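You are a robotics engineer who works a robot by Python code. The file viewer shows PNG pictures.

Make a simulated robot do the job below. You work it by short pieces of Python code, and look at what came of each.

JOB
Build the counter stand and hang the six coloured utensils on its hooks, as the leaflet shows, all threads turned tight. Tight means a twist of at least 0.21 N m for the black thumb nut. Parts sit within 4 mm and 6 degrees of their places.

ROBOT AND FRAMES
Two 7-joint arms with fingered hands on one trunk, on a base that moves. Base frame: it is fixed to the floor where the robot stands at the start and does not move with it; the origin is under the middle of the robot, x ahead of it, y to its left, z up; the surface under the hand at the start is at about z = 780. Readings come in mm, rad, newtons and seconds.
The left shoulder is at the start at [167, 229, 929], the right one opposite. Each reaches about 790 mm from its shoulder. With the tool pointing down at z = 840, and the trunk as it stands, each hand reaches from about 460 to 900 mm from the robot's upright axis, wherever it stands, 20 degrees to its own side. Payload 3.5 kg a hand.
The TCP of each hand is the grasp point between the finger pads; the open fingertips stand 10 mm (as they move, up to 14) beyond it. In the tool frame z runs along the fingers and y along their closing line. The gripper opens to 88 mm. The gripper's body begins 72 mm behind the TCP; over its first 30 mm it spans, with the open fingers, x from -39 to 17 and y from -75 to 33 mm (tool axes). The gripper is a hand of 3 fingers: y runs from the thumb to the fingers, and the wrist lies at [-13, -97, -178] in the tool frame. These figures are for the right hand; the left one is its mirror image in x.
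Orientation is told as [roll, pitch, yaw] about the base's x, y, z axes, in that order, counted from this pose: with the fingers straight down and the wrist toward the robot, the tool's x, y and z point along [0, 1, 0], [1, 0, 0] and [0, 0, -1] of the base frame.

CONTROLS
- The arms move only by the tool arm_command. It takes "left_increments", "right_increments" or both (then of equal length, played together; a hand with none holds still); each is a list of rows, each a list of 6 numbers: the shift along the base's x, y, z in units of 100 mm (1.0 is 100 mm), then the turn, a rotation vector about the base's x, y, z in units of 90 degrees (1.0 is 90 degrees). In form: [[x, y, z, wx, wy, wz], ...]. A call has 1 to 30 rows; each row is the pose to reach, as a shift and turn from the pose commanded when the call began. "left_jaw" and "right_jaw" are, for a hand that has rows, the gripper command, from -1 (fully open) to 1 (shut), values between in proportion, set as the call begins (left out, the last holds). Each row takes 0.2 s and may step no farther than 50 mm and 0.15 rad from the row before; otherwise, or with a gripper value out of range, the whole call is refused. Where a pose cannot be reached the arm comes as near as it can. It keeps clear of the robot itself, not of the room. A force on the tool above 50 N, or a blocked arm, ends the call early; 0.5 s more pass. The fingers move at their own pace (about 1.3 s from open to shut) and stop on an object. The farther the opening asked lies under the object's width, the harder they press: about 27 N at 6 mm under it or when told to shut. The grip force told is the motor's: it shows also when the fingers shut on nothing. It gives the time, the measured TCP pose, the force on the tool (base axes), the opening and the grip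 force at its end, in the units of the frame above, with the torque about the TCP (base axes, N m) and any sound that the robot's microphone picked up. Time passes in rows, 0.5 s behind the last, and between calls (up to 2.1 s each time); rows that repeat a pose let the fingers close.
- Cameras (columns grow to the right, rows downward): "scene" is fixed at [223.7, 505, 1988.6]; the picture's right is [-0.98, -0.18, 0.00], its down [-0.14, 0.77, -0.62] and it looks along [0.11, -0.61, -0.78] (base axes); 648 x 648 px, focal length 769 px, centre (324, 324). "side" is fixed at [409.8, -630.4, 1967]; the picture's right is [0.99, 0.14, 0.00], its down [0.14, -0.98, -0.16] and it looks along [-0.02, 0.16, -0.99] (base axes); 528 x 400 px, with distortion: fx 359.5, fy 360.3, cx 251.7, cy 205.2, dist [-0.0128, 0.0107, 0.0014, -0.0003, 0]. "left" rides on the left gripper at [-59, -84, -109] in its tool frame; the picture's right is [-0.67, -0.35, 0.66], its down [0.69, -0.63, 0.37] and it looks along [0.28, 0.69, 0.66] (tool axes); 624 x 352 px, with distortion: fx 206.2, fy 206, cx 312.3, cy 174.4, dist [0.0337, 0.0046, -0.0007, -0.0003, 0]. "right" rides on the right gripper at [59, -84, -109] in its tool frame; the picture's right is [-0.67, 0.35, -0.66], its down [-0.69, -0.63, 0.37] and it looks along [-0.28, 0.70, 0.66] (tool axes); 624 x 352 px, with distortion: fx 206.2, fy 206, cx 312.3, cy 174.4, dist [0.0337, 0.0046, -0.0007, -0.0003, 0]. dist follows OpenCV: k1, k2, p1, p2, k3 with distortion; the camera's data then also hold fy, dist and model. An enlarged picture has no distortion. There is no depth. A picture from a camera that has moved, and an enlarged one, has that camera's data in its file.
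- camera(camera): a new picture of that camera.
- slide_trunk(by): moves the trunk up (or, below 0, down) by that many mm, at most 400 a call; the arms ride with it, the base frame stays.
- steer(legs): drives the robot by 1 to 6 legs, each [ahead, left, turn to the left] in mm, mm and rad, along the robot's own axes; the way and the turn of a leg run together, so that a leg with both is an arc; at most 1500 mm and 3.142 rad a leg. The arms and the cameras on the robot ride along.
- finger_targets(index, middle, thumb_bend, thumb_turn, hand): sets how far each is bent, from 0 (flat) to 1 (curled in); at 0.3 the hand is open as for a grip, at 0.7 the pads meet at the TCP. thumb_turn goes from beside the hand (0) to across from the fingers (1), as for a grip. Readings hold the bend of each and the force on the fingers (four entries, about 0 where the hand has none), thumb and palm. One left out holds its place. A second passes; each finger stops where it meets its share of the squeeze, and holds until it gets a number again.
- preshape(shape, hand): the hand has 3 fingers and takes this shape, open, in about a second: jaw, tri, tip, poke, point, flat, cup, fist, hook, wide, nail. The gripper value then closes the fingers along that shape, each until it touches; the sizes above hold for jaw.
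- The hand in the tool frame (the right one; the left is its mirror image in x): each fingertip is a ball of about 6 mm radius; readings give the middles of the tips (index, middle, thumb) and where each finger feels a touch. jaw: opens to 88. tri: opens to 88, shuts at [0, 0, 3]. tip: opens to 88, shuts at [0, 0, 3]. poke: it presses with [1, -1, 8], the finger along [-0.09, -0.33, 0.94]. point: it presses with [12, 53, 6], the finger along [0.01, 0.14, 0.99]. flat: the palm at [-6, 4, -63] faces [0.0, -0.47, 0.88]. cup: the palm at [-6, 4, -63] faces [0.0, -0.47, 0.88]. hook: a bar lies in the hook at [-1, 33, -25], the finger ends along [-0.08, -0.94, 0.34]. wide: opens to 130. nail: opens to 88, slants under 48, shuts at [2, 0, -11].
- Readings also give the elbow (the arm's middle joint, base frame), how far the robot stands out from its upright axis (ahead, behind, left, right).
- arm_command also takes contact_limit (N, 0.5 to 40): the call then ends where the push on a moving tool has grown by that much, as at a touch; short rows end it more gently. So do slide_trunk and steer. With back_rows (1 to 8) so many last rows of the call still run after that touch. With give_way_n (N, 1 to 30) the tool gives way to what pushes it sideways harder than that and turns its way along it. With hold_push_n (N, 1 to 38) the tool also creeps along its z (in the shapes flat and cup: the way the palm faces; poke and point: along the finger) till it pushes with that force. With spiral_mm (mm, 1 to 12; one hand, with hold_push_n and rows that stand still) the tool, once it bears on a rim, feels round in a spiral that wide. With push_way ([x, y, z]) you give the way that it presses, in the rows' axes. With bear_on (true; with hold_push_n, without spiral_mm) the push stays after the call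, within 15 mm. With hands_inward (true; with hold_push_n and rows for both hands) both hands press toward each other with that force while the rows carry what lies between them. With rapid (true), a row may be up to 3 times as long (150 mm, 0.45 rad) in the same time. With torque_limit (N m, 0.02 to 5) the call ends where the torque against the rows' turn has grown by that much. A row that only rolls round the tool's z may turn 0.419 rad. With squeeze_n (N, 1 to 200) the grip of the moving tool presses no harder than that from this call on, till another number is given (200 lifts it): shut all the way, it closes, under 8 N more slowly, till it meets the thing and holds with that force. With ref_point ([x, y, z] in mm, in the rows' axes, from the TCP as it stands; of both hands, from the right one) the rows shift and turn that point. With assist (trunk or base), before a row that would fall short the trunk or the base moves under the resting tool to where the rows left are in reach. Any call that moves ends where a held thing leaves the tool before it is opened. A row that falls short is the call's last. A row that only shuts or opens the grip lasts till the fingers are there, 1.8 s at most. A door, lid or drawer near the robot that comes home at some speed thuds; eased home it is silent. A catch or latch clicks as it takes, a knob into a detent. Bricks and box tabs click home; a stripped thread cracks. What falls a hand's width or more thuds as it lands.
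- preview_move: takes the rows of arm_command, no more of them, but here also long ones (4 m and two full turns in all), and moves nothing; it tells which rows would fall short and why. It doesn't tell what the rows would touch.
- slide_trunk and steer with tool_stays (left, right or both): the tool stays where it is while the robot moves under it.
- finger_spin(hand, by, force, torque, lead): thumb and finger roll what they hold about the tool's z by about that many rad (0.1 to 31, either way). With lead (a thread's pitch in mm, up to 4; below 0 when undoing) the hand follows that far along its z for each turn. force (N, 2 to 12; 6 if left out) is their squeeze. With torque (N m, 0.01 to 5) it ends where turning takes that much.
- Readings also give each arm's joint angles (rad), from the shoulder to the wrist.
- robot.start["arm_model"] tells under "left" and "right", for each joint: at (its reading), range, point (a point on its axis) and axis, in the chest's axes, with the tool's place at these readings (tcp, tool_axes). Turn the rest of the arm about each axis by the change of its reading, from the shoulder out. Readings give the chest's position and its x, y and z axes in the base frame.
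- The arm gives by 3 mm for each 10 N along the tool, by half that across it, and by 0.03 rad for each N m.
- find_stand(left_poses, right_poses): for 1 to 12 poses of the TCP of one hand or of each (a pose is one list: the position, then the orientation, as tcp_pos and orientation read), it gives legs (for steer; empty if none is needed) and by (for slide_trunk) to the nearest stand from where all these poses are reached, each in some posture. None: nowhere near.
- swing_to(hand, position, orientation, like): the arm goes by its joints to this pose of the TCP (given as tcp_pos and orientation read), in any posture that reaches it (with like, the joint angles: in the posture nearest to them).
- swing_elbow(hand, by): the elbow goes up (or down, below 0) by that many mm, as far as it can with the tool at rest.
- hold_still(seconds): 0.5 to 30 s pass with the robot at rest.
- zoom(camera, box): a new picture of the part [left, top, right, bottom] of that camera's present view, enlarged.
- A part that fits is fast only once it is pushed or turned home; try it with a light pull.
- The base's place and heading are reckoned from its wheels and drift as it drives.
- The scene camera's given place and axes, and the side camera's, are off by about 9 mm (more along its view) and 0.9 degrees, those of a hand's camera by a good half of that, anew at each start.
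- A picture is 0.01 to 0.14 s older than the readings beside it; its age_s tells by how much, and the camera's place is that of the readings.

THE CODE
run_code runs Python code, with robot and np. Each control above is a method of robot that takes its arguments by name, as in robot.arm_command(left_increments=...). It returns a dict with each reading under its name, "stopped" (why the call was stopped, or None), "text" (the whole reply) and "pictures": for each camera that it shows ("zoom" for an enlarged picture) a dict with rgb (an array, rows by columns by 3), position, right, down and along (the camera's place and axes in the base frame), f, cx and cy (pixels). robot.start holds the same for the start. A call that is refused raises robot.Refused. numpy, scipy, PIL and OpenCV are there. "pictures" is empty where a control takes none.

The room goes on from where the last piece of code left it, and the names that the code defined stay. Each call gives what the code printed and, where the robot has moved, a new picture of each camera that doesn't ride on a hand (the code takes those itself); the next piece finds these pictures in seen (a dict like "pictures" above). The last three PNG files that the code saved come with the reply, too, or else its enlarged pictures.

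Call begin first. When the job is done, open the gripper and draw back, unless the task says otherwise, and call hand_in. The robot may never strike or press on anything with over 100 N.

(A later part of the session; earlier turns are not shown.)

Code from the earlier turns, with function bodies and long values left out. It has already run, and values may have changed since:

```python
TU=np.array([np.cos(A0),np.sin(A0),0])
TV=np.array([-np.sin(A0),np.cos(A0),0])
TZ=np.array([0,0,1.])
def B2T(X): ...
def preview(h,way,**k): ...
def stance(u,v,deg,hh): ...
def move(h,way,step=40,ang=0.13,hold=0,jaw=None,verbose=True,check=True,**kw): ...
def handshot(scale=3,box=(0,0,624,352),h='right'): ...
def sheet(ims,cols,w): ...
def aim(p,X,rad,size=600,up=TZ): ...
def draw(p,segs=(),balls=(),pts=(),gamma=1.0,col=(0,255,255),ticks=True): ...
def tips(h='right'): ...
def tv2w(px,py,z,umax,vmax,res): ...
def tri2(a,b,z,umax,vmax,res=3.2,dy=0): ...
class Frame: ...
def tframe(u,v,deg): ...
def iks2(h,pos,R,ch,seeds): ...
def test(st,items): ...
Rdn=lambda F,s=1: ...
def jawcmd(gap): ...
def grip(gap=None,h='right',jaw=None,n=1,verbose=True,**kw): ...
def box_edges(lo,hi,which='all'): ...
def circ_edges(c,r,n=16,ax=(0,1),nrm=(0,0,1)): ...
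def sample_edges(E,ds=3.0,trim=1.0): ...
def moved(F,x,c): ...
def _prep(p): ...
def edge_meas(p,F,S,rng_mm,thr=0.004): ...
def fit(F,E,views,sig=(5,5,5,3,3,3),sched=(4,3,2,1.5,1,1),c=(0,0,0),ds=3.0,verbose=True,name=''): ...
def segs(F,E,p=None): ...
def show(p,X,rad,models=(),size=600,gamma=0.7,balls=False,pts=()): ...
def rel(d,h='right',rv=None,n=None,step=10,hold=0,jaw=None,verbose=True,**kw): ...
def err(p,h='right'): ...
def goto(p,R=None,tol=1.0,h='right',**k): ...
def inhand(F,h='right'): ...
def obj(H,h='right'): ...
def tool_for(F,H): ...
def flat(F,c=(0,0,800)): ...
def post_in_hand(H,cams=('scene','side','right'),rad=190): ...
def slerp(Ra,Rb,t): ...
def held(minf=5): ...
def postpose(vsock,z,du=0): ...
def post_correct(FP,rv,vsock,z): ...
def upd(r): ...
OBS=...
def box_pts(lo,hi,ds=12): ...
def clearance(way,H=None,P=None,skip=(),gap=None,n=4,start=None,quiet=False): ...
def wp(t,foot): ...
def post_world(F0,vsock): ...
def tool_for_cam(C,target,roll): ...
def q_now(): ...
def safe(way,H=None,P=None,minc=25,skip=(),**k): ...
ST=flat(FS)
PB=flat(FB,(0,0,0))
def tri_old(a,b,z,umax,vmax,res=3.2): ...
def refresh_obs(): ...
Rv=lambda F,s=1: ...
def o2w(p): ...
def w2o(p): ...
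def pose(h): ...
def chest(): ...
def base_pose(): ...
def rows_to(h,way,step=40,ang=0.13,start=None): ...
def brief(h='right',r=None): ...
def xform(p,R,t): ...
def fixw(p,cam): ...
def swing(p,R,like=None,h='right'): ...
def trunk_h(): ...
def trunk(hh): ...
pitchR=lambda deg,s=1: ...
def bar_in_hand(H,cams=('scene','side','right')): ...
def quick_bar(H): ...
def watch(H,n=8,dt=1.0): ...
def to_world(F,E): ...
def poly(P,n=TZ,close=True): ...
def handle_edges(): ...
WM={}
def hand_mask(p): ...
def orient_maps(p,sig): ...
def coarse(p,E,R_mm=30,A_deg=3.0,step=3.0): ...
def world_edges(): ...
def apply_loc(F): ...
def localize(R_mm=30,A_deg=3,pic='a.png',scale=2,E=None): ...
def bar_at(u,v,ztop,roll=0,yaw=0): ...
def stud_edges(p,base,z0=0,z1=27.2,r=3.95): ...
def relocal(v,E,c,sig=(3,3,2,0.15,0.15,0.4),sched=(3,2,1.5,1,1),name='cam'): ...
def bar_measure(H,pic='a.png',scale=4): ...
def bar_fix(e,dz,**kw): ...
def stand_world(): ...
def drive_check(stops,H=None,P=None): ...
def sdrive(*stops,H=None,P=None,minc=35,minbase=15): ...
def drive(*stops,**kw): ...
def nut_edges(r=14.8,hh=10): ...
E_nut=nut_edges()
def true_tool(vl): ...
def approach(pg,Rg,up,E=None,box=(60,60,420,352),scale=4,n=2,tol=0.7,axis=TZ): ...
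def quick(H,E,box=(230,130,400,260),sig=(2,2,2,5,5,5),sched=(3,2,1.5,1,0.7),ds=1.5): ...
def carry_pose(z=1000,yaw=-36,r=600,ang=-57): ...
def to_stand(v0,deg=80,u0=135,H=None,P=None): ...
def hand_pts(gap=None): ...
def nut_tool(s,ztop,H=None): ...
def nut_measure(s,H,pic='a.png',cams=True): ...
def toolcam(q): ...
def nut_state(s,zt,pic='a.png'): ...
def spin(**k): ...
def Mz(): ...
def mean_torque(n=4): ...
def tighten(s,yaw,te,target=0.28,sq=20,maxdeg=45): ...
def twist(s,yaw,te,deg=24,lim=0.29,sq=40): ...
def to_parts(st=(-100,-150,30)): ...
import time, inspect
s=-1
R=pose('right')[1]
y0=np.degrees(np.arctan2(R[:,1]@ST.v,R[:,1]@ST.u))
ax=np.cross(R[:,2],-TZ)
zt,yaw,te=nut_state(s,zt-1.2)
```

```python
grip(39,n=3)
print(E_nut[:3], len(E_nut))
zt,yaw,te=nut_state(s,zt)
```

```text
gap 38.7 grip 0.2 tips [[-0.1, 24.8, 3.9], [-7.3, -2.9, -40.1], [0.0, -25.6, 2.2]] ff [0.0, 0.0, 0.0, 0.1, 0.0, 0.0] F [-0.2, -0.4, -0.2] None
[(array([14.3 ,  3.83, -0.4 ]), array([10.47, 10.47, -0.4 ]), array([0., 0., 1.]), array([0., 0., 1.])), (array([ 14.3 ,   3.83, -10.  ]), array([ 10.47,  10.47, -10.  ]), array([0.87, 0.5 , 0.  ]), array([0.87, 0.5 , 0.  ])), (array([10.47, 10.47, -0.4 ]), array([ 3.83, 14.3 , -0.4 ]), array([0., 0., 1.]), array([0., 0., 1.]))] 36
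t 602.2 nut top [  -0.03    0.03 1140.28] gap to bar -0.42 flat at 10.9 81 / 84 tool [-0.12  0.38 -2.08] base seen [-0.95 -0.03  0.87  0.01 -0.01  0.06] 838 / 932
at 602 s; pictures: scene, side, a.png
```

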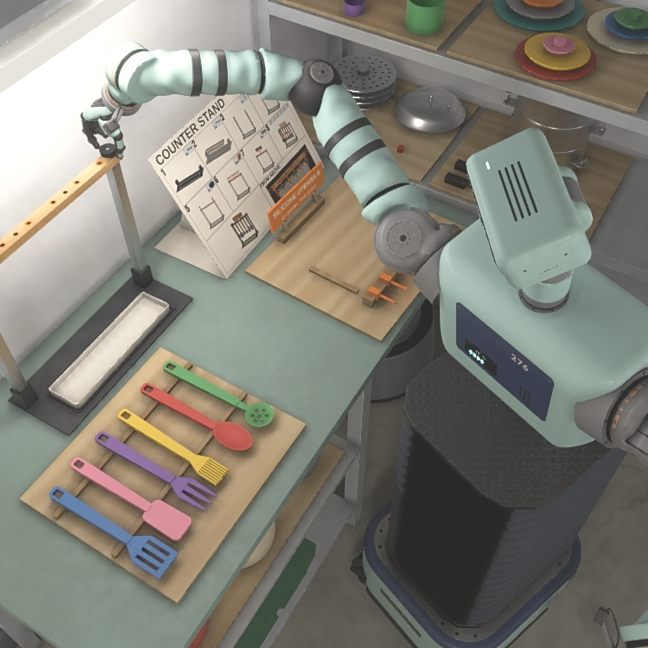

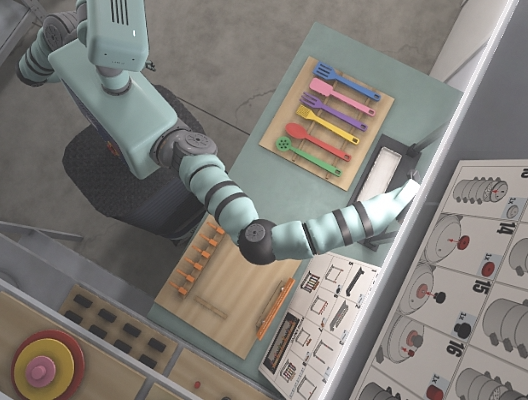

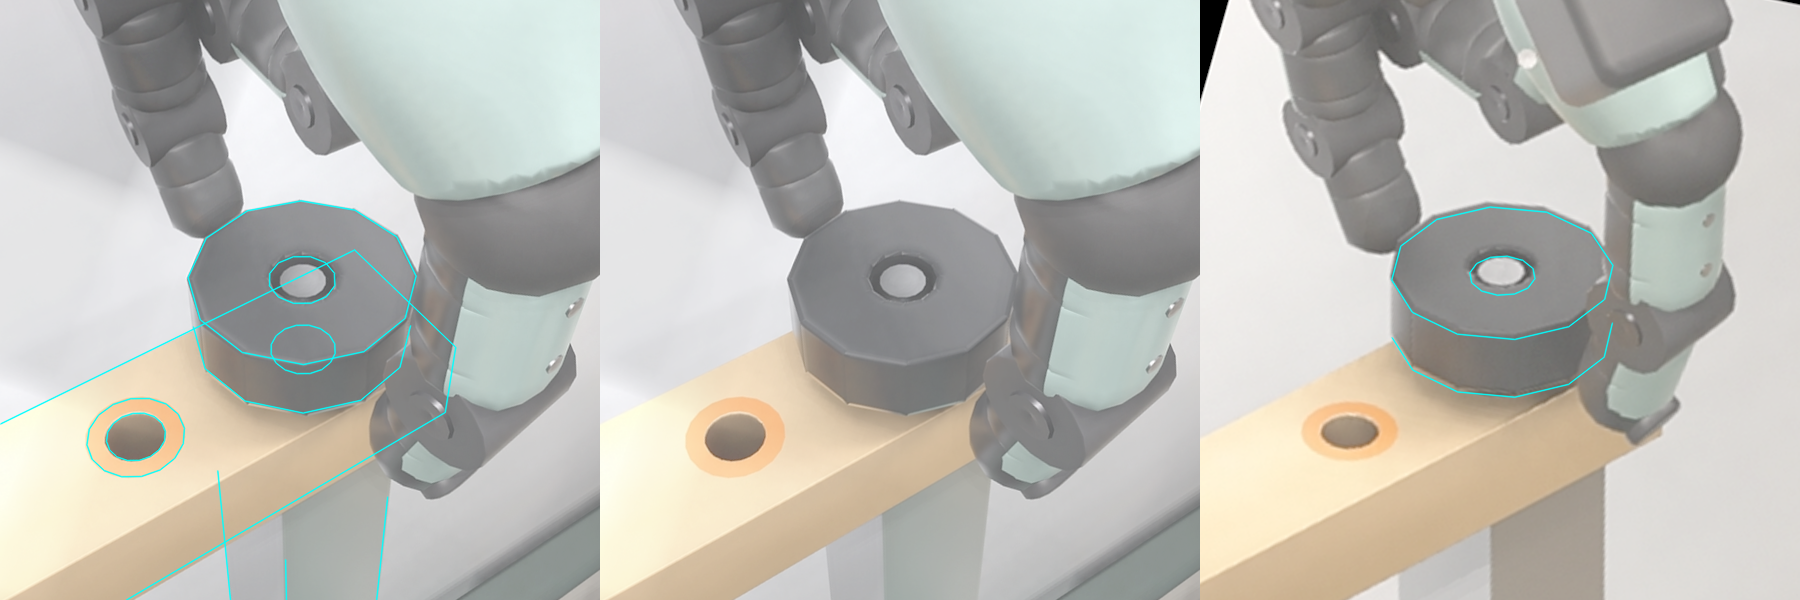

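```python
twist(s,11.5,te,deg=24,lim=0.29,sq=40)
zt,yaw,te=nut_state(s,zt)
```

```text
gap 20.9 grip 26.9 tips [[1.2, 16.5, 2.7], [-7.3, -2.3, -48.9], [0.0, -17.6, 1.6]] ff [24.9, 0.1, 0.1, 0.0, 24.7, 0.1] F [-0.4, -0.4, -0.5] None
before [-0.01, -0.01, -0.04]
stop:  T [ 905.5 -190.7 1136.5] F(T) [ 0.1 -2.1 -0.4] M [0.   0.   0.18] gap 20.5 q [ 1.    2.09 -0.78  1.29  1.94 -1.74  1.59] elbT [ 607. -381. 1248.]
turned 23.8 None Mz 0.18 [[1.2, 16.5, 2.7], [-7.3, -2.3, -48.9], [0.0, -17.6, 1.6]] [26.3, 0.0, 0.0, 0.0, 26.8, 0.0]
mean (np.float64(0.22), np.float64(0.008164965809277268), array([ 0.12, -2.31,  0.2 ]))
t 613.7 nut top [  -0.04    0.03 1140.15] gap to bar -0.55 flat at -8.7 79 / 80 tool [-0.75  0.59 -2.11] base seen [-1.19 -2.24  0.05 -0.02  0.04  0.  ] 753 / 884
at 614 s; pictures: scene, side, a.png
```

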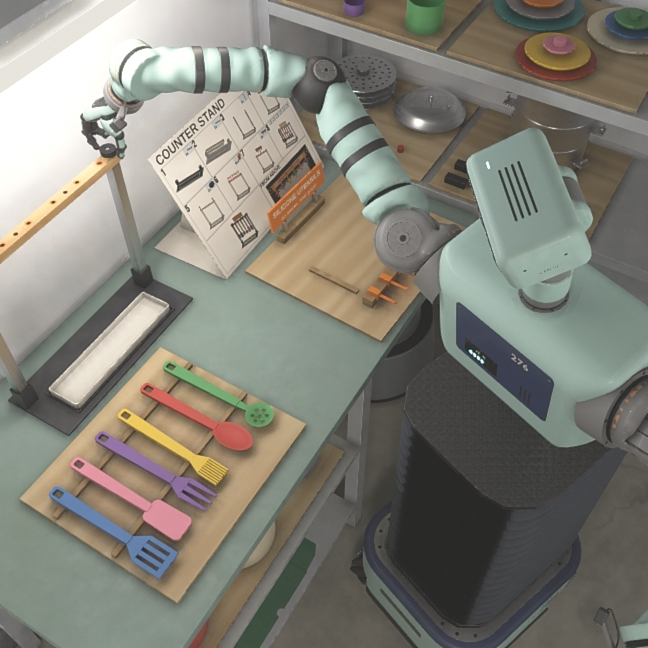

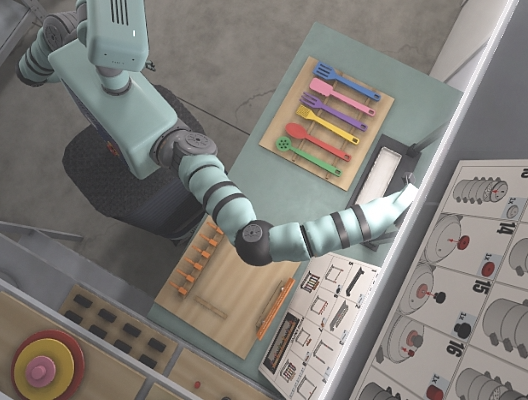

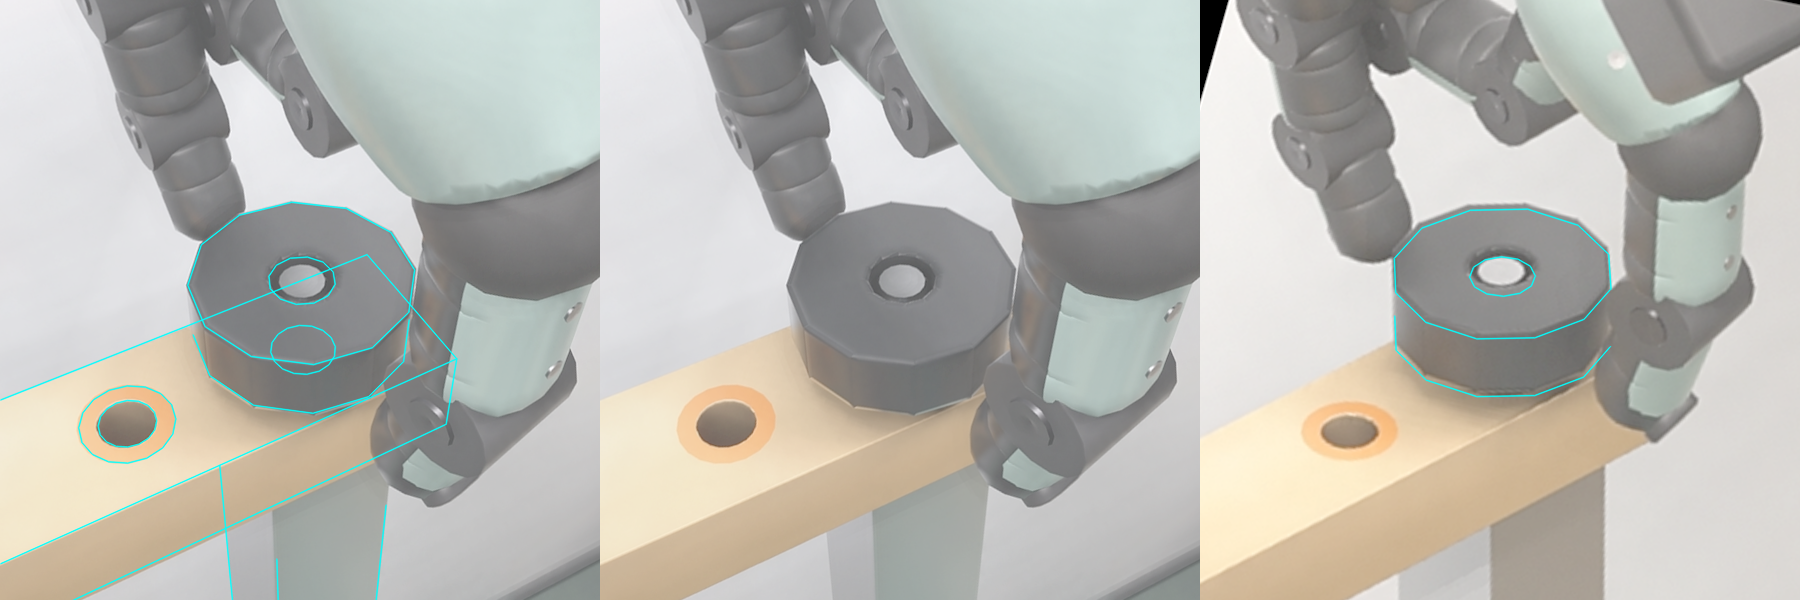

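```python
twist(s,yaw,te,deg=14,lim=0.30,sq=40)
zt,yaw,te=nut_state(s,zt)
```

```text
gap 19.2 grip 27.0 tips [[-0.2, 15.6, 2.9], [-7.9, -3.3, -45.0], [0.2, -18.0, 1.7]] ff [27.1, 0.1, 0.1, 0.1, 27.0, 0.0] F [-0.1, -0.3, 0.5] None
before [-0.01, -0.01, 0.03]
stop:  T [ 906.9 -191.6 1135.5] F(T) [-0.2  1.7 -0.3] M [-0.01 -0.03  0.18] gap 19.3 q [ 1.07  2.18 -0.93  1.3   2.04 -1.44  1.1 ] elbT [ 597. -400. 1257.]
turned 14.0 None Mz 0.18 [[1.2, 15.4, 3.5], [-7.0, -2.0, -50.3], [-3.6, -18.2, 1.7]] [28.1, 0.1, 0.0, 0.0, 27.3, 0.0]
mean (np.float64(0.24333333333333332), np.float64(0.018856180831641273), array([0.43, 0.04, 0.39]))
t 621.8 nut top [  -0.03    0.02 1140.14] gap to bar -0.56 flat at -14.5 82 / 84 tool [-0.27 -0.2  -2.85] base seen [-1.86  0.    1.05  0.02  0.    0.13] 733 / 879
at 622 s; pictures: scene, side, a.png
```

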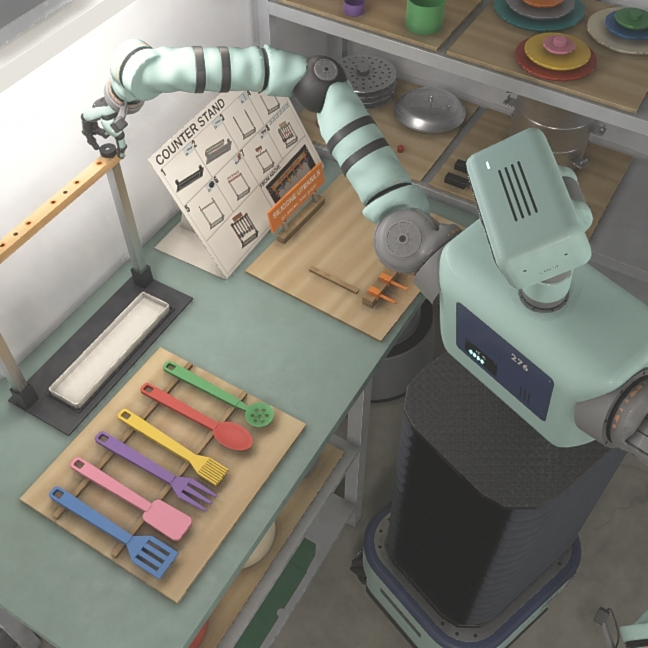

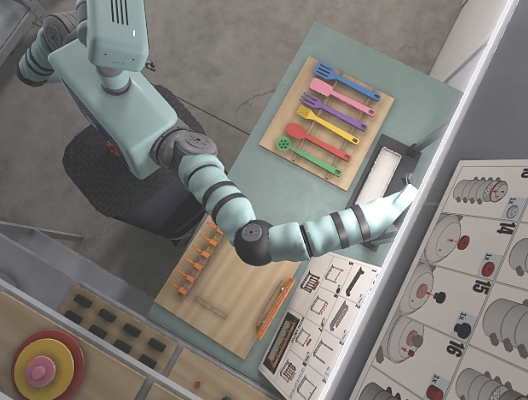

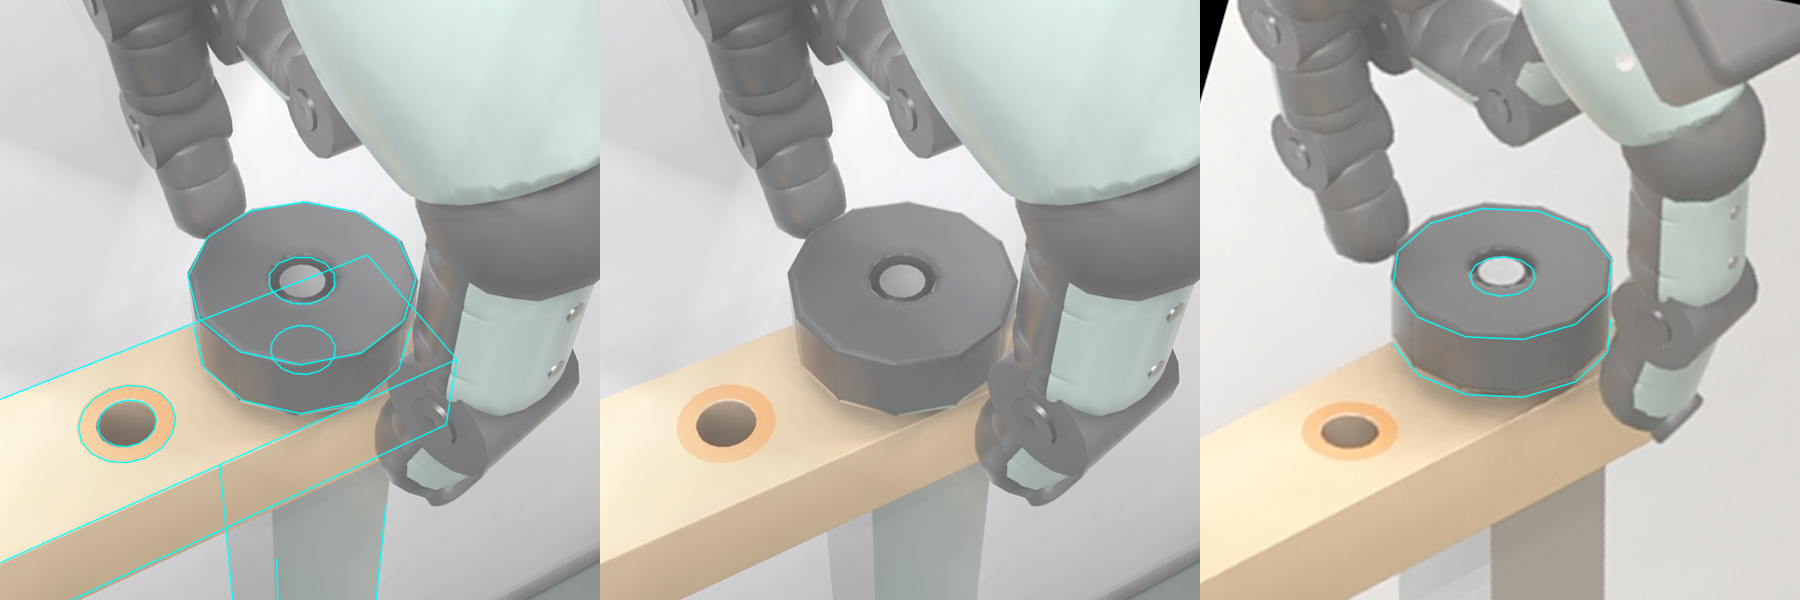

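```python
twist(s,14.0,te,deg=14,lim=0.30,sq=40)
zt,yaw,te=nut_state(s,zt)
```

```text
gap 19.8 grip 26.9 tips [[1.1, 15.9, 3.0], [-7.2, -3.2, -46.7], [-0.2, -19.8, 2.0]] ff [26.1, 0.0, 0.0, 0.0, 26.1, 0.0] F [-0.1, -1.5, -0.1] None
before [-0.04, -0.01, -0.04]
stop:  T [ 907.8 -190.8 1136.9] F(T) [-0.6  1.2 -0.5] M [ 0.02 -0.02  0.24] gap 19.1 q [ 1.07  2.16 -0.91  1.31  1.99 -1.54  1.28] elbT [ 598. -396. 1255.]
turned 13.7 None Mz 0.24 [[1.1, 15.9, 3.0], [-7.9, -1.5, -50.4], [-3.2, -17.7, 2.8]] [27.5, 0.1, 0.0, 0.0, 26.9, 0.0]
mean (np.float64(0.28), np.float64(0.014142135623730937), array([-0.03,  0.9 , -0.04]))
t 631.1 nut top [  -0.03    0.01 1140.2 ] gap to bar -0.50 flat at 4.2 76 / 80 tool [ 0.   -0.83 -1.82] base seen [-1.17 -0.89  1.39 -0.05 -0.14  0.11] 749 / 886
at 631 s; pictures: scene, side, a.png
```

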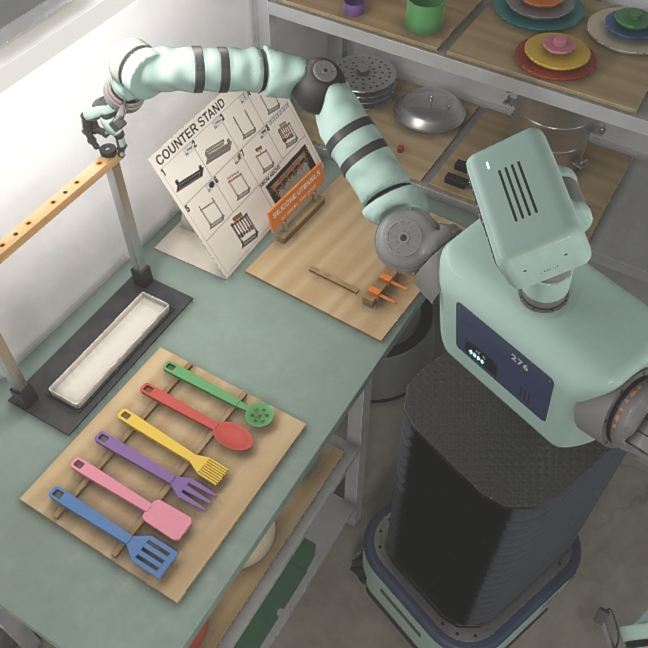

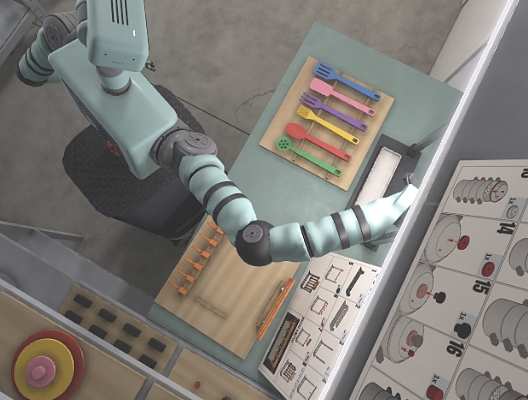

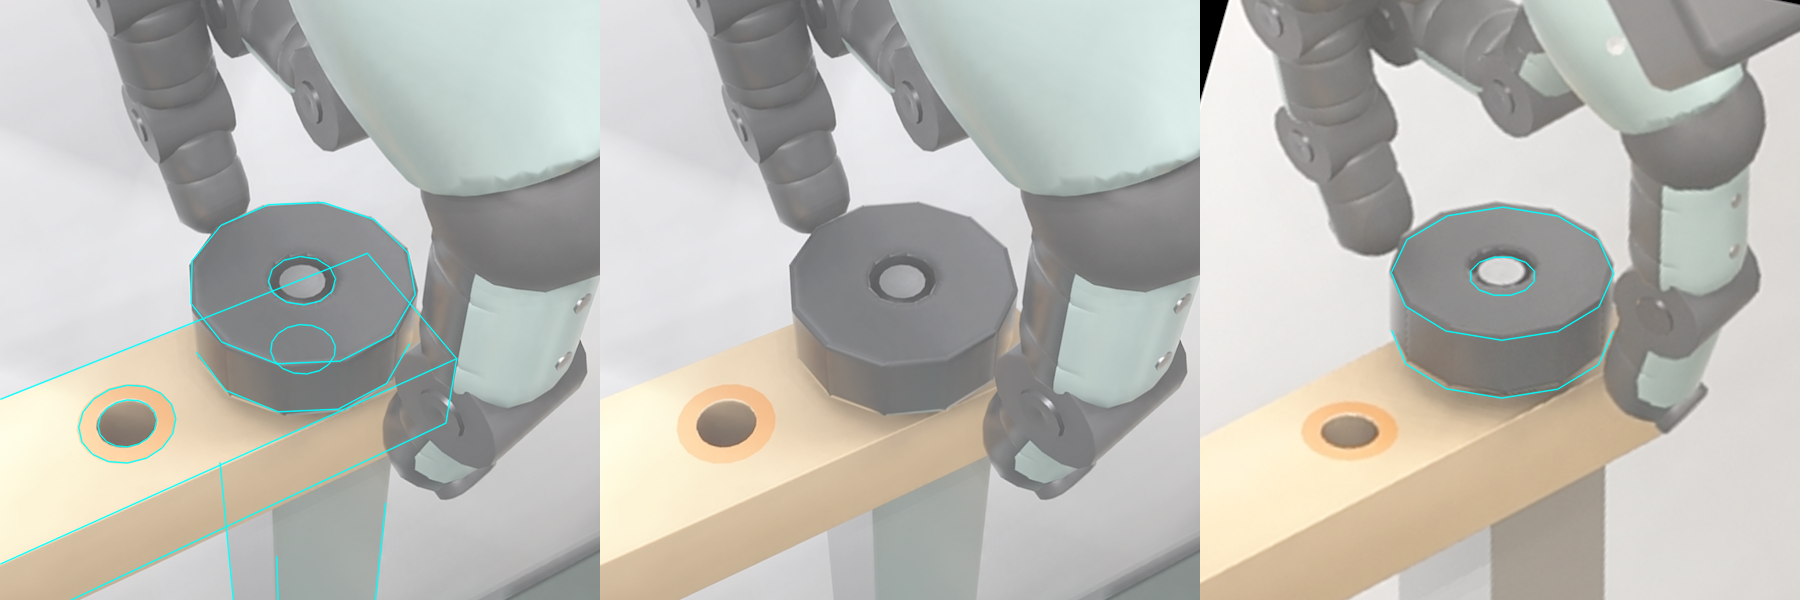

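```python
OBS['postR']=(ST,(-15,-187,780),(15,-156,1141))
p,R=pose('right')
rel(TZ*22,step=8)
rel(-ST.u*90+TZ*0,step=25,hold=1)
for k,v in OBS.items(): print(k, B2T(v[0].O).round(1), v[1], v[2])
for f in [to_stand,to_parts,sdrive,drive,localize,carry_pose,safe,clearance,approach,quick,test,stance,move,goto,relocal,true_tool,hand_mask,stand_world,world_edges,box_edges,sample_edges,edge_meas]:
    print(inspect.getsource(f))
```

```text
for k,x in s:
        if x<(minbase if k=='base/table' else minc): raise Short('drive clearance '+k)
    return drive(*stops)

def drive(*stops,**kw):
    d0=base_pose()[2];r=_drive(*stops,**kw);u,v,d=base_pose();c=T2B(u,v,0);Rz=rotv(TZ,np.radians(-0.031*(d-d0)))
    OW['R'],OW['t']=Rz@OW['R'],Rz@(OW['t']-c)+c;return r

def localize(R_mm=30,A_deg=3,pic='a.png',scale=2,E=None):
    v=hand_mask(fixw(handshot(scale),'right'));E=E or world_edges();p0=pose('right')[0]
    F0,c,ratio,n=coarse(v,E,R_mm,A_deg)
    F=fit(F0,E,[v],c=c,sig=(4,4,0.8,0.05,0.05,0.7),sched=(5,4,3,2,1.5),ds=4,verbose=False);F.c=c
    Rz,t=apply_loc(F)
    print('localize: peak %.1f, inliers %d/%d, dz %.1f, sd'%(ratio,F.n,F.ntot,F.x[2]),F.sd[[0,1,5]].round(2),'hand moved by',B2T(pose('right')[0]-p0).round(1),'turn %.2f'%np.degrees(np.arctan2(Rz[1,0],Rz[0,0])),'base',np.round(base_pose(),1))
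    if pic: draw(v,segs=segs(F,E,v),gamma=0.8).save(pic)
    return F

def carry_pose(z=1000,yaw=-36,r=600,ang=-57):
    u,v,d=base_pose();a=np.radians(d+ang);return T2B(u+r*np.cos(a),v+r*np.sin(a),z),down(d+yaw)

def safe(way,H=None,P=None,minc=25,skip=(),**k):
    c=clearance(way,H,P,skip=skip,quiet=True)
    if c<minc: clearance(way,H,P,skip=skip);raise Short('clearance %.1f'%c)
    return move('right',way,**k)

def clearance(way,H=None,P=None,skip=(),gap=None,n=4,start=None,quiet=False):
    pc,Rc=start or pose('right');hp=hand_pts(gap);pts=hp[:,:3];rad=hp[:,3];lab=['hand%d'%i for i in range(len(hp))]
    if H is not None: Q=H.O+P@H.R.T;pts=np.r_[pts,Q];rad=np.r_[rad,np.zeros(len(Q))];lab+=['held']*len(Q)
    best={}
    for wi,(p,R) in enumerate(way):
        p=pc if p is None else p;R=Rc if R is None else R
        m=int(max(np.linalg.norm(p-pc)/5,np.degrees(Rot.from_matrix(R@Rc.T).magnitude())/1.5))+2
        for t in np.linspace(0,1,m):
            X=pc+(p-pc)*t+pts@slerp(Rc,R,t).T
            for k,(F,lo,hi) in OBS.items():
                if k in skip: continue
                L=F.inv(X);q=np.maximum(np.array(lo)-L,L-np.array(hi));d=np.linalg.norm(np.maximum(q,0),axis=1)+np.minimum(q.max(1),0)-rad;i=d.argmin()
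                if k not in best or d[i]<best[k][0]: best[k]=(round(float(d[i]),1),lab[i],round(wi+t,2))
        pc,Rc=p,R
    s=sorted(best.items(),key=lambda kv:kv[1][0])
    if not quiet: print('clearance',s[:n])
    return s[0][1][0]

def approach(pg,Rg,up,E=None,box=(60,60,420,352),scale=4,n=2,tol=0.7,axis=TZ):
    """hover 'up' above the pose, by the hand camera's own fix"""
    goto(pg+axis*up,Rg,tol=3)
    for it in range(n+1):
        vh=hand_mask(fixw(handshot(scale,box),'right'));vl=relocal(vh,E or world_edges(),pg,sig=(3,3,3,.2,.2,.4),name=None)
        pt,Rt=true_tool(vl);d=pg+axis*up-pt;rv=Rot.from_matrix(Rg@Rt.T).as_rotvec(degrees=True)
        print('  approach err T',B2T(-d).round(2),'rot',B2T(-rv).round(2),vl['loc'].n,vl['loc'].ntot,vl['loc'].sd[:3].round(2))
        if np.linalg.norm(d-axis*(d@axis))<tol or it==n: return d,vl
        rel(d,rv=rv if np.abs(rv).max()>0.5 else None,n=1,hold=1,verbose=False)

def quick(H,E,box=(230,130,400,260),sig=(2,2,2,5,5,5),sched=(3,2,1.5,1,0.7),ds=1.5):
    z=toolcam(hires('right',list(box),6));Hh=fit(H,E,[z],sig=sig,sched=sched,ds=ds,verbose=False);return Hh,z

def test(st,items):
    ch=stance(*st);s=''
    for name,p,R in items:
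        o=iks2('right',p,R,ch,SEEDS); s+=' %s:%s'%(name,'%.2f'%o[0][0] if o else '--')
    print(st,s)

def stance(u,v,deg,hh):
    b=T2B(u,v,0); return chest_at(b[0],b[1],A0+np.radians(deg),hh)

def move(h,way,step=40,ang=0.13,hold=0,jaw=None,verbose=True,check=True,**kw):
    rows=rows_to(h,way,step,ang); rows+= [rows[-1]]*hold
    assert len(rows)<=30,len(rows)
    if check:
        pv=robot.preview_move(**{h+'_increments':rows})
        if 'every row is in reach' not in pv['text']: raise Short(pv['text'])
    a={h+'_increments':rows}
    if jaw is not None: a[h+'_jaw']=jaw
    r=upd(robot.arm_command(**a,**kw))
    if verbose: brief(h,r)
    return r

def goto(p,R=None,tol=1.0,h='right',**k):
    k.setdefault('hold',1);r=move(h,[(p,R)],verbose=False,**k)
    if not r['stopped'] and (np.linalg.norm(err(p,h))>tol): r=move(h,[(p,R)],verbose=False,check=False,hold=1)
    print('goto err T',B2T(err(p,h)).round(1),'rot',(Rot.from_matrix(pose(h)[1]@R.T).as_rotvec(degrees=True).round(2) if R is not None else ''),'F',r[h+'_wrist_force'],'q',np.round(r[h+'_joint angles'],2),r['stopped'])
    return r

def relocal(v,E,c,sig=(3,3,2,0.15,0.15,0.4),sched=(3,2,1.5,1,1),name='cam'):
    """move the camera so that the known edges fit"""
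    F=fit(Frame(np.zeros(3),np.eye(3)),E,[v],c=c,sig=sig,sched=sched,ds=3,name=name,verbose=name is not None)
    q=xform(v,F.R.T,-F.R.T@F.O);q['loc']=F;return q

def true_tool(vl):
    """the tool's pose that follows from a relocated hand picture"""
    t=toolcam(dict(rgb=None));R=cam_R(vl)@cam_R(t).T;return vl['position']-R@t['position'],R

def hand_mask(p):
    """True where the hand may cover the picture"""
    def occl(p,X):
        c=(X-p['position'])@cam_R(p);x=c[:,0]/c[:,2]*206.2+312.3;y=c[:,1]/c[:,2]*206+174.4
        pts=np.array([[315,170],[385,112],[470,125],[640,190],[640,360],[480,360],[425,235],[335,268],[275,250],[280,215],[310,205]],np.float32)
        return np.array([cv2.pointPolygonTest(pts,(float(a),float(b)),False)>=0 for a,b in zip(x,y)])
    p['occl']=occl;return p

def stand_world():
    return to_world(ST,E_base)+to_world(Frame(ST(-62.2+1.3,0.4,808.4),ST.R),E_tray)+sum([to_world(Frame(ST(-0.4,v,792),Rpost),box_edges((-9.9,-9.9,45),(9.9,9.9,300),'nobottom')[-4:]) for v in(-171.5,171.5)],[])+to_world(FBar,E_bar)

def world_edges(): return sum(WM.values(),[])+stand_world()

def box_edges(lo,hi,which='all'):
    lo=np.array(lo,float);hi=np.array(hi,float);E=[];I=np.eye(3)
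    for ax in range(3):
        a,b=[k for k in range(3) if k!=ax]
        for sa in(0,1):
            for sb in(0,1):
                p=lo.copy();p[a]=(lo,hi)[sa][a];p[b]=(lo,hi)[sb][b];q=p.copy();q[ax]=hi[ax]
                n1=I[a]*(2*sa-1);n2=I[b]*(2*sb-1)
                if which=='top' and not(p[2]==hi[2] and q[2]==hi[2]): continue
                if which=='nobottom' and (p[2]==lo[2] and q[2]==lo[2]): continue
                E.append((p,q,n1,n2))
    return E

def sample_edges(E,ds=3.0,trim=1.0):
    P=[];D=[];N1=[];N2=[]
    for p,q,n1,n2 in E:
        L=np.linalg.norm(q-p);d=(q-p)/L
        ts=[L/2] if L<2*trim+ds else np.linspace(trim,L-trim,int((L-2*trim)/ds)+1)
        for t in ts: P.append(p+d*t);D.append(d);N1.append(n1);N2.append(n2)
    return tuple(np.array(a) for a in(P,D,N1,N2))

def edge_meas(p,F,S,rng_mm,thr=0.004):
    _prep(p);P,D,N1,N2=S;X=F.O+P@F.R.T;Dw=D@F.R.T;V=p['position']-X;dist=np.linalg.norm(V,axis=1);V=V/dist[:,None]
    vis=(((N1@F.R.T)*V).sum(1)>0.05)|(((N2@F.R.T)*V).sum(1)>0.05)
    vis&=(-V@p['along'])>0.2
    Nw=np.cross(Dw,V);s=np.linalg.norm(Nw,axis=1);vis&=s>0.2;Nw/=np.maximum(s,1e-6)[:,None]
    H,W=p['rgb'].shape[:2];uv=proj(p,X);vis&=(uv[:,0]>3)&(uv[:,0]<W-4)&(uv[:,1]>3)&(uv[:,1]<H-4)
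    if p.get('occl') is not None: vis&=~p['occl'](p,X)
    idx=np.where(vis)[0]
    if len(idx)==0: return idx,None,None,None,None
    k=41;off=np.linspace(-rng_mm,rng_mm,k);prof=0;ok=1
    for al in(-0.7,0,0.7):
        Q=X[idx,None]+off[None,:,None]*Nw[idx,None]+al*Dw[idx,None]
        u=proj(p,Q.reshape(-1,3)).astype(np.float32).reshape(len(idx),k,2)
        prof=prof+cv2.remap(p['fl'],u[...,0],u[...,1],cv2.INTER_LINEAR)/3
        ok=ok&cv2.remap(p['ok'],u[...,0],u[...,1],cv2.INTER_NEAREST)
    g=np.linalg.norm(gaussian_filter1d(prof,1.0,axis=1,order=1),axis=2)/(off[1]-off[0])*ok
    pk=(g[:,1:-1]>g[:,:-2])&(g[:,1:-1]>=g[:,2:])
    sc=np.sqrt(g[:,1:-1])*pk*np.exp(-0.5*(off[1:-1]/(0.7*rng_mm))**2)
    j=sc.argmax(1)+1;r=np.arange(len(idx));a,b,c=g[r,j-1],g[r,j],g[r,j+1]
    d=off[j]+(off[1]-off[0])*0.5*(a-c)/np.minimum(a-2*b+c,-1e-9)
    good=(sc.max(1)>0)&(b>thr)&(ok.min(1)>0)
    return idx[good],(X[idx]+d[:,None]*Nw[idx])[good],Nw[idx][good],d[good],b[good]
at 633 s; pictures: scene, side
```

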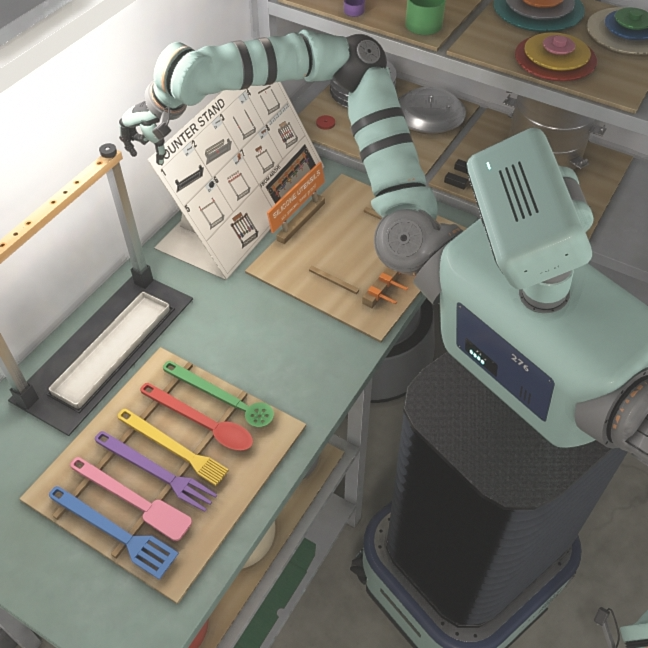

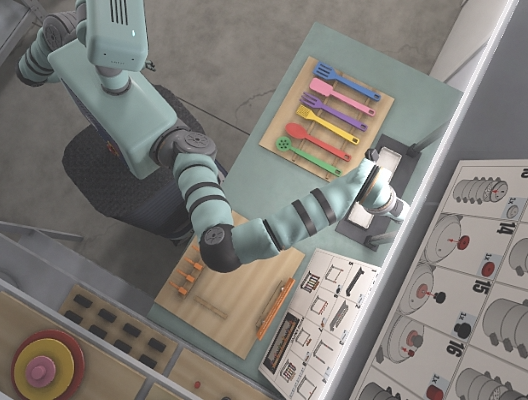

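```python
for k,v in OBS.items(): print(k, B2T(v[0].O).round(1), v[1], v[2])
print(WM.keys()); brief(); print(base_pose(),trunk_h()); print(B2T(PB.O), np.degrees(np.arctan2(PB.u@TV,PB.u@TU)),np.degrees(np.arctan2(ST.u@TV,ST.u@TU)))
```

```text
table [0. 0. 0.] (392, -760, 700) (975, 340, 782)
wall [0. 0. 0.] (972, -900, 700) (1100, 600, 1700)
lamp [0. 0. 0.] (760, -900, 1432) (980, 500, 1700)
rack [0. 0. 0.] (-400, -1200, 0) (1000, -745, 1800)
board [ 606.3 -510.3   -1.3] (-203, -189, 780) (129, 189, 800)
hooks [ 606.3 -510.3   -1.3] (-196, -118, 790) (-128, 118, 825)
sign [ 606.3 -510.3   -1.3] (103, -102, 790) (134, 102, 886)
leaflet [ 762.7 -282.1  785.5] (0, 0, -120) (430, 315, 3)
utensils [0. 0. 0.] (430, -75, 780) (770, 305, 812)
base [905.3 -19.3  -1.8] (-115, -190, 780) (35, 190, 809)
postL [905.3 -19.3  -1.8] (-15, 156, 780) (15, 187, 1141)
postR [905.3 -19.3  -1.8] (-15, -187, 780) (15, -156, 1141)
top [905.3 -19.3  -1.8] (-12, -190, 1109) (12, 190, 1126)
rail [ 606.3 -510.3   -1.3] (-152, -129, 790) (-128, 130, 813.5)
dict_keys(['uboard', 'urails', 'blue', 'pink', 'purple', 'yellow', 'red', 'green', 'pboard', 'rail', 'holder', 'leaflet'])
stop:  T [ 817.1 -192.7 1159.7] F(T) [ 0.2 -0.9 -0.6] M [-0.01 -0.01  0.  ] gap 38.3 q [ 1.09  2.41 -0.9   1.7   2.11 -1.52  1.4 ] elbT [ 548. -438. 1289.]
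(np.float64(103.36484200796585), np.float64(-278.23872936487277), np.float64(70.16160732420624)) 169.0
[ 606.34 -510.34   -1.3 ] -2.7434095919945785 0.8691507054011831
at 633 s; pictures: none, as the robot has not moved
```

```python
rel(-ST.u*70,step=35)
upd(robot.preshape(shape='jaw',hand='right'))
grip(26,n=6,squeeze_n=8)
print(hand_pts(26).round(1))
pc,Rc=carry_pose();print(B2T(pc), trunk_h())
clearance([(pc,Rc)])
print(preview('right',[(pc,Rc)]))
```

```text
stop:  T [ 747.1 -193.9 1158.9] F(T) [-0.4  0.5 -0.2] M [0.   0.02 0.  ] gap 38.3 q [ 1.27  2.5  -0.92  1.97  2.16 -1.69  1.62] elbT [ 526. -469. 1280.]
gap 25.4 grip 0.1 tips [[4.5, 19.0, 3.6], [-9.5, 19.2, 2.3], [0.3, -18.5, 2.9]] ff [0.1, 0.0, 0.0, 0.0, 0.0, 0.1] F [0.6, -0.2, 0.0] None
[[   5.    19.     3.     6. ]
 [  -9.    19.     3.     6. ]
 [   0.   -19.     2.     6.5]
 [   5.    33.    -7.     7. ]
 [  -9.    33.    -7.     7. ]
 [ -14.    43.   -30.     7. ]
 [   8.    35.   -30.     7. ]
 [   0.   -23.4  -16.     7. ]
 [   0.   -29.   -45.    10. ]
 [   5.   -26.   -65.    14. ]
 [  -5.    25.   -68.    13. ]
 [ -16.    25.   -68.    10. ]
 [  -8.    -5.   -85.    22. ]
 [ -10.   -35.  -100.    25. ]
 [ -13.   -60.  -128.    42. ]
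 [ -13.   -97.  -178.    62. ]
 [  59.   -84.  -109.    22. ]
 [  35.   -85.  -130.    16. ]]
[ 687.6  -141.62 1000.  ] 169.0
clearance [('lamp', (82.8, 'hand15', np.float64(0.0))), ('postR', (105.8, 'hand5', np.float64(0.08))), ('top', (113.5, 'hand5', np.float64(0.17))), ('wall', (174.1, 'hand5', np.float64(0.0)))]
every row is in reach
right fingertips at the last pose, as now bent (base frame): [[618.0, -353.0, 997.0], [621.0, -367.0, 997.0], [582.0, -368.0, 997.0]]
at 638 s; pictures: scene, side
```

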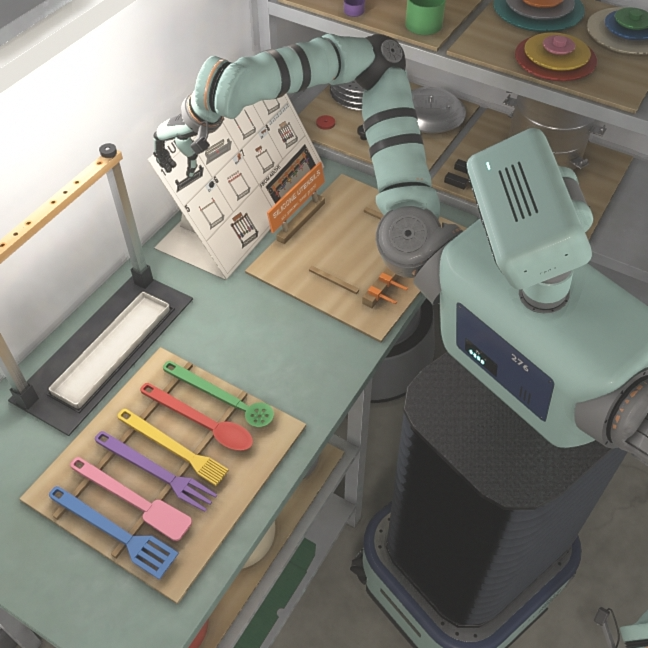

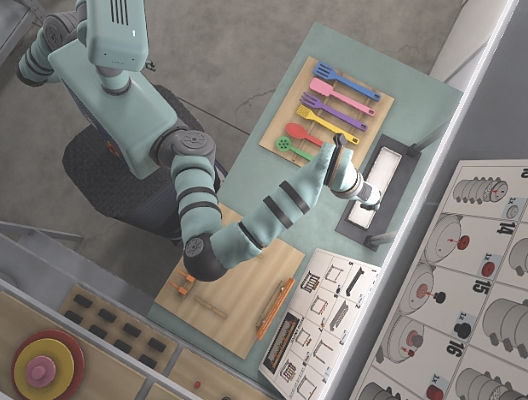

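```python
safe([(pc,Rc)])
to_parts()
HV=[110,66,22,-22,-66,-110]
for hh in (170,130,200):
    test((*base_pose(),hh),[('h%d'%i,PB(-145,v,820),Rv(PB)) for i,v in enumerate(HV)]+[('u%d'%i,PB(-145,v,900),Rv(PB)) for i,v in enumerate(HV)])
brief()
```

```text
stop:  T [ 687.8 -140.8  999.3] F(T) [-0.3  0.3 -0.4] M [-0.01 -0.01  0.01] gap 25.1 q [ 1.54  2.45 -1.5   2.37  1.6  -1.14  1.4 ] elbT [ 548. -479. 1233.]
drive clearance [('base/table', 28), ('rack', 90), ('postR', 162), ('hooks', 167)]
drive None [-100.  -144.8   28.5] [370.0, 255.0, 461.0, 557.0]
localize: peak 2.4, inliers 923/1251, dz -0.1, sd [0.08 0.06 0.02] hand moved by [ 1.7 -2.3 -0. ] turn -0.21 base [ -97.2 -145.2   29.5]
(np.float64(-97.20571487816784), np.float64(-145.1554540147109), np.float64(29.52847643354263), 170)  h0:0.82 h1:0.80 h2:0.73 h3:0.76 h4:0.83 h5:0.81 u0:0.41 u1:0.42 u2:0.45 u3:0.49 u4:0.55 u5:0.66
(np.float64(-97.20571487816784), np.float64(-145.1554540147109), np.float64(29.52847643354263), 130)  h0:0.51 h1:0.49 h2:0.50 h3:0.53 h4:0.58 h5:0.67 u0:0.28 u1:0.27 u2:0.29 u3:0.33 u4:0.41 u5:0.51
(np.float64(-97.20571487816784), np.float64(-145.1554540147109), np.float64(29.52847643354263), 200)  h0:0.90 h1:0.93 h2:0.96 h3:0.96 h4:0.94 h5:0.69 u0:0.68 u1:0.60 u2:0.59 u3:0.61 u4:0.69 u5:0.82
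stop:  T [ 435.4 -419.5  999.9] F(T) [-0.2 -0.4  0.2] M [-0.01 -0.01  0.01] gap 25.1 q [ 1.54  2.45 -1.5   2.37  1.6  -1.14  1.39] elbT [ 110. -591. 1235.]
at 643 s; pictures: scene, side, a.png
```

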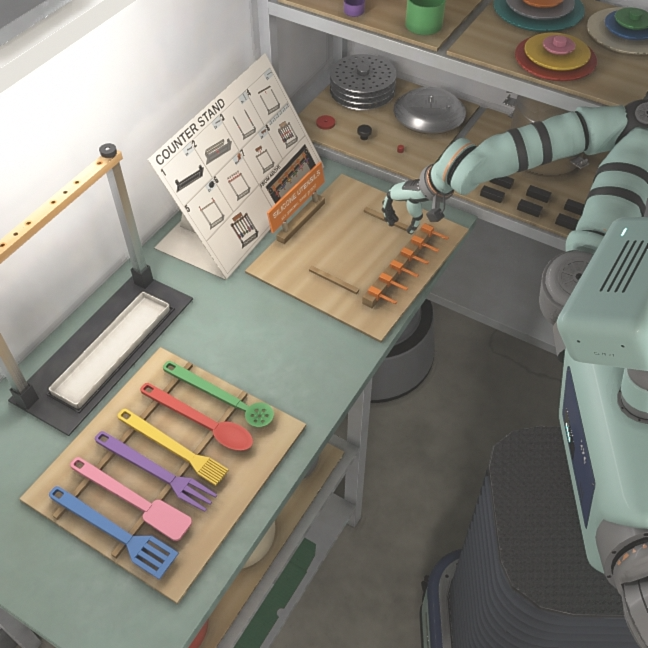

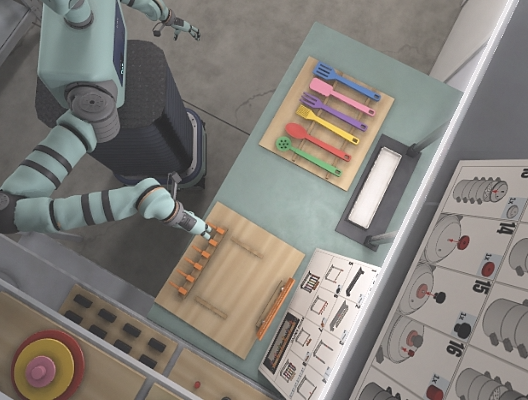

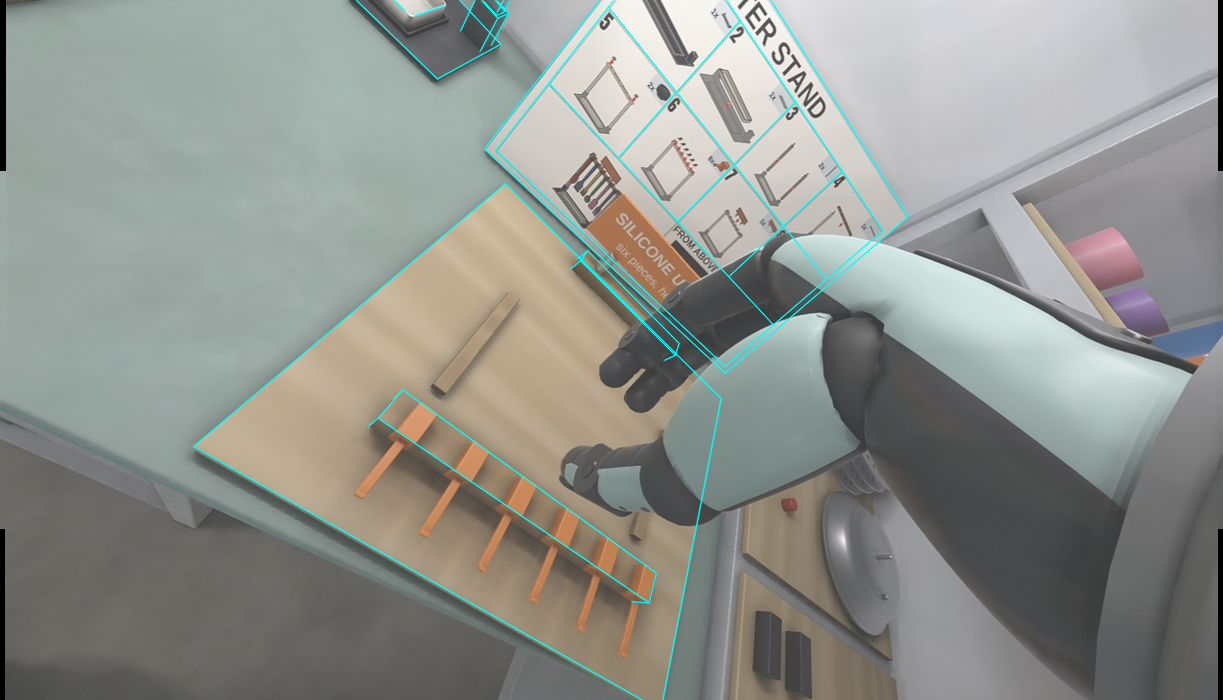

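```python
trunk(190)
safe([(PB(-145,110,900),Rv(PB))])
def hview(c,scale=5,box=(100,40,460,352),name='cam',E=None):
    vh=hand_mask(fixw(handshot(scale,box),'right'));return relocal(vh,E or world_edges(),c,sig=(3,3,3,.2,.2,.4),sched=(4,3,2,1.5,1,1),name=name)
v1=hview(PB(-145,110,820))
safe([(PB(-145,110,850),Rv(PB))],minc=10,hold=1)
v2=hview(PB(-145,110,820))
W=Frame(np.zeros(3),np.eye(3))
sheet([show(v1,PB(-160,110,820),50,size=800),show(v2,PB(-160,110,820),50,size=800)],2,800).save('a.png')
draw(v2,segs=segs(W,world_edges(),v2),gamma=0.8).save('b.png')
```

```text
trunk 190.0 None
stop:  T [ 466.9 -394.1  898. ] F(T) [ 0.9 -0.4 -1. ] M [ 0.03  0.01 -0.01] gap 25.1 q [ 1.96  1.98 -2.38  1.67  2.88 -1.02 -1.33] elbT [ 234. -564. 1222.]
cam fit x [-0.3  -0.56 -1.2   0.06 -0.04 -0.21] sd [0.14 0.14 0.21 0.02 0.03 0.01] inliers 1040 / 1412 [1412]
Traceback (most recent call last):
  File "code109", line 6, in <module>
    safe([(PB(-145,110,850),Rv(PB))],minc=10,hold=1)
    ~~~~^^^^^^^^^^^^^^^^^^^^^^^^^^^^^^^^^^^^^^^^^^^^
  File "code60", line 5, in safe
    return move('right',way,**k)
  File "code19", line 8, in move
    if 'every row is in reach' not in pv['text']: raise Short(pv['text'])
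                                                  ^^^^^^^^^^^^^^^^^^^^^^^
Short: right hand would fall short: row 1, 2, 3 (row 1: joint 3, 5 at its end (1 is at the shoulder); short by 19.0 mm and 0.0 rad; another posture of the arm reaches the last pose; with assist the robot looks for a place from which the rows are in reach)
right fingertips at the last pose, as now bent (base frame): [[300.0, -515.0, 846.0], [313.0, -520.0, 846.0], [289.0, -551.0, 846.0]]
at 647 s; pictures: scene, side, 2435_zoom.png, 2436_zoom.png, 2437_zoom.png
```

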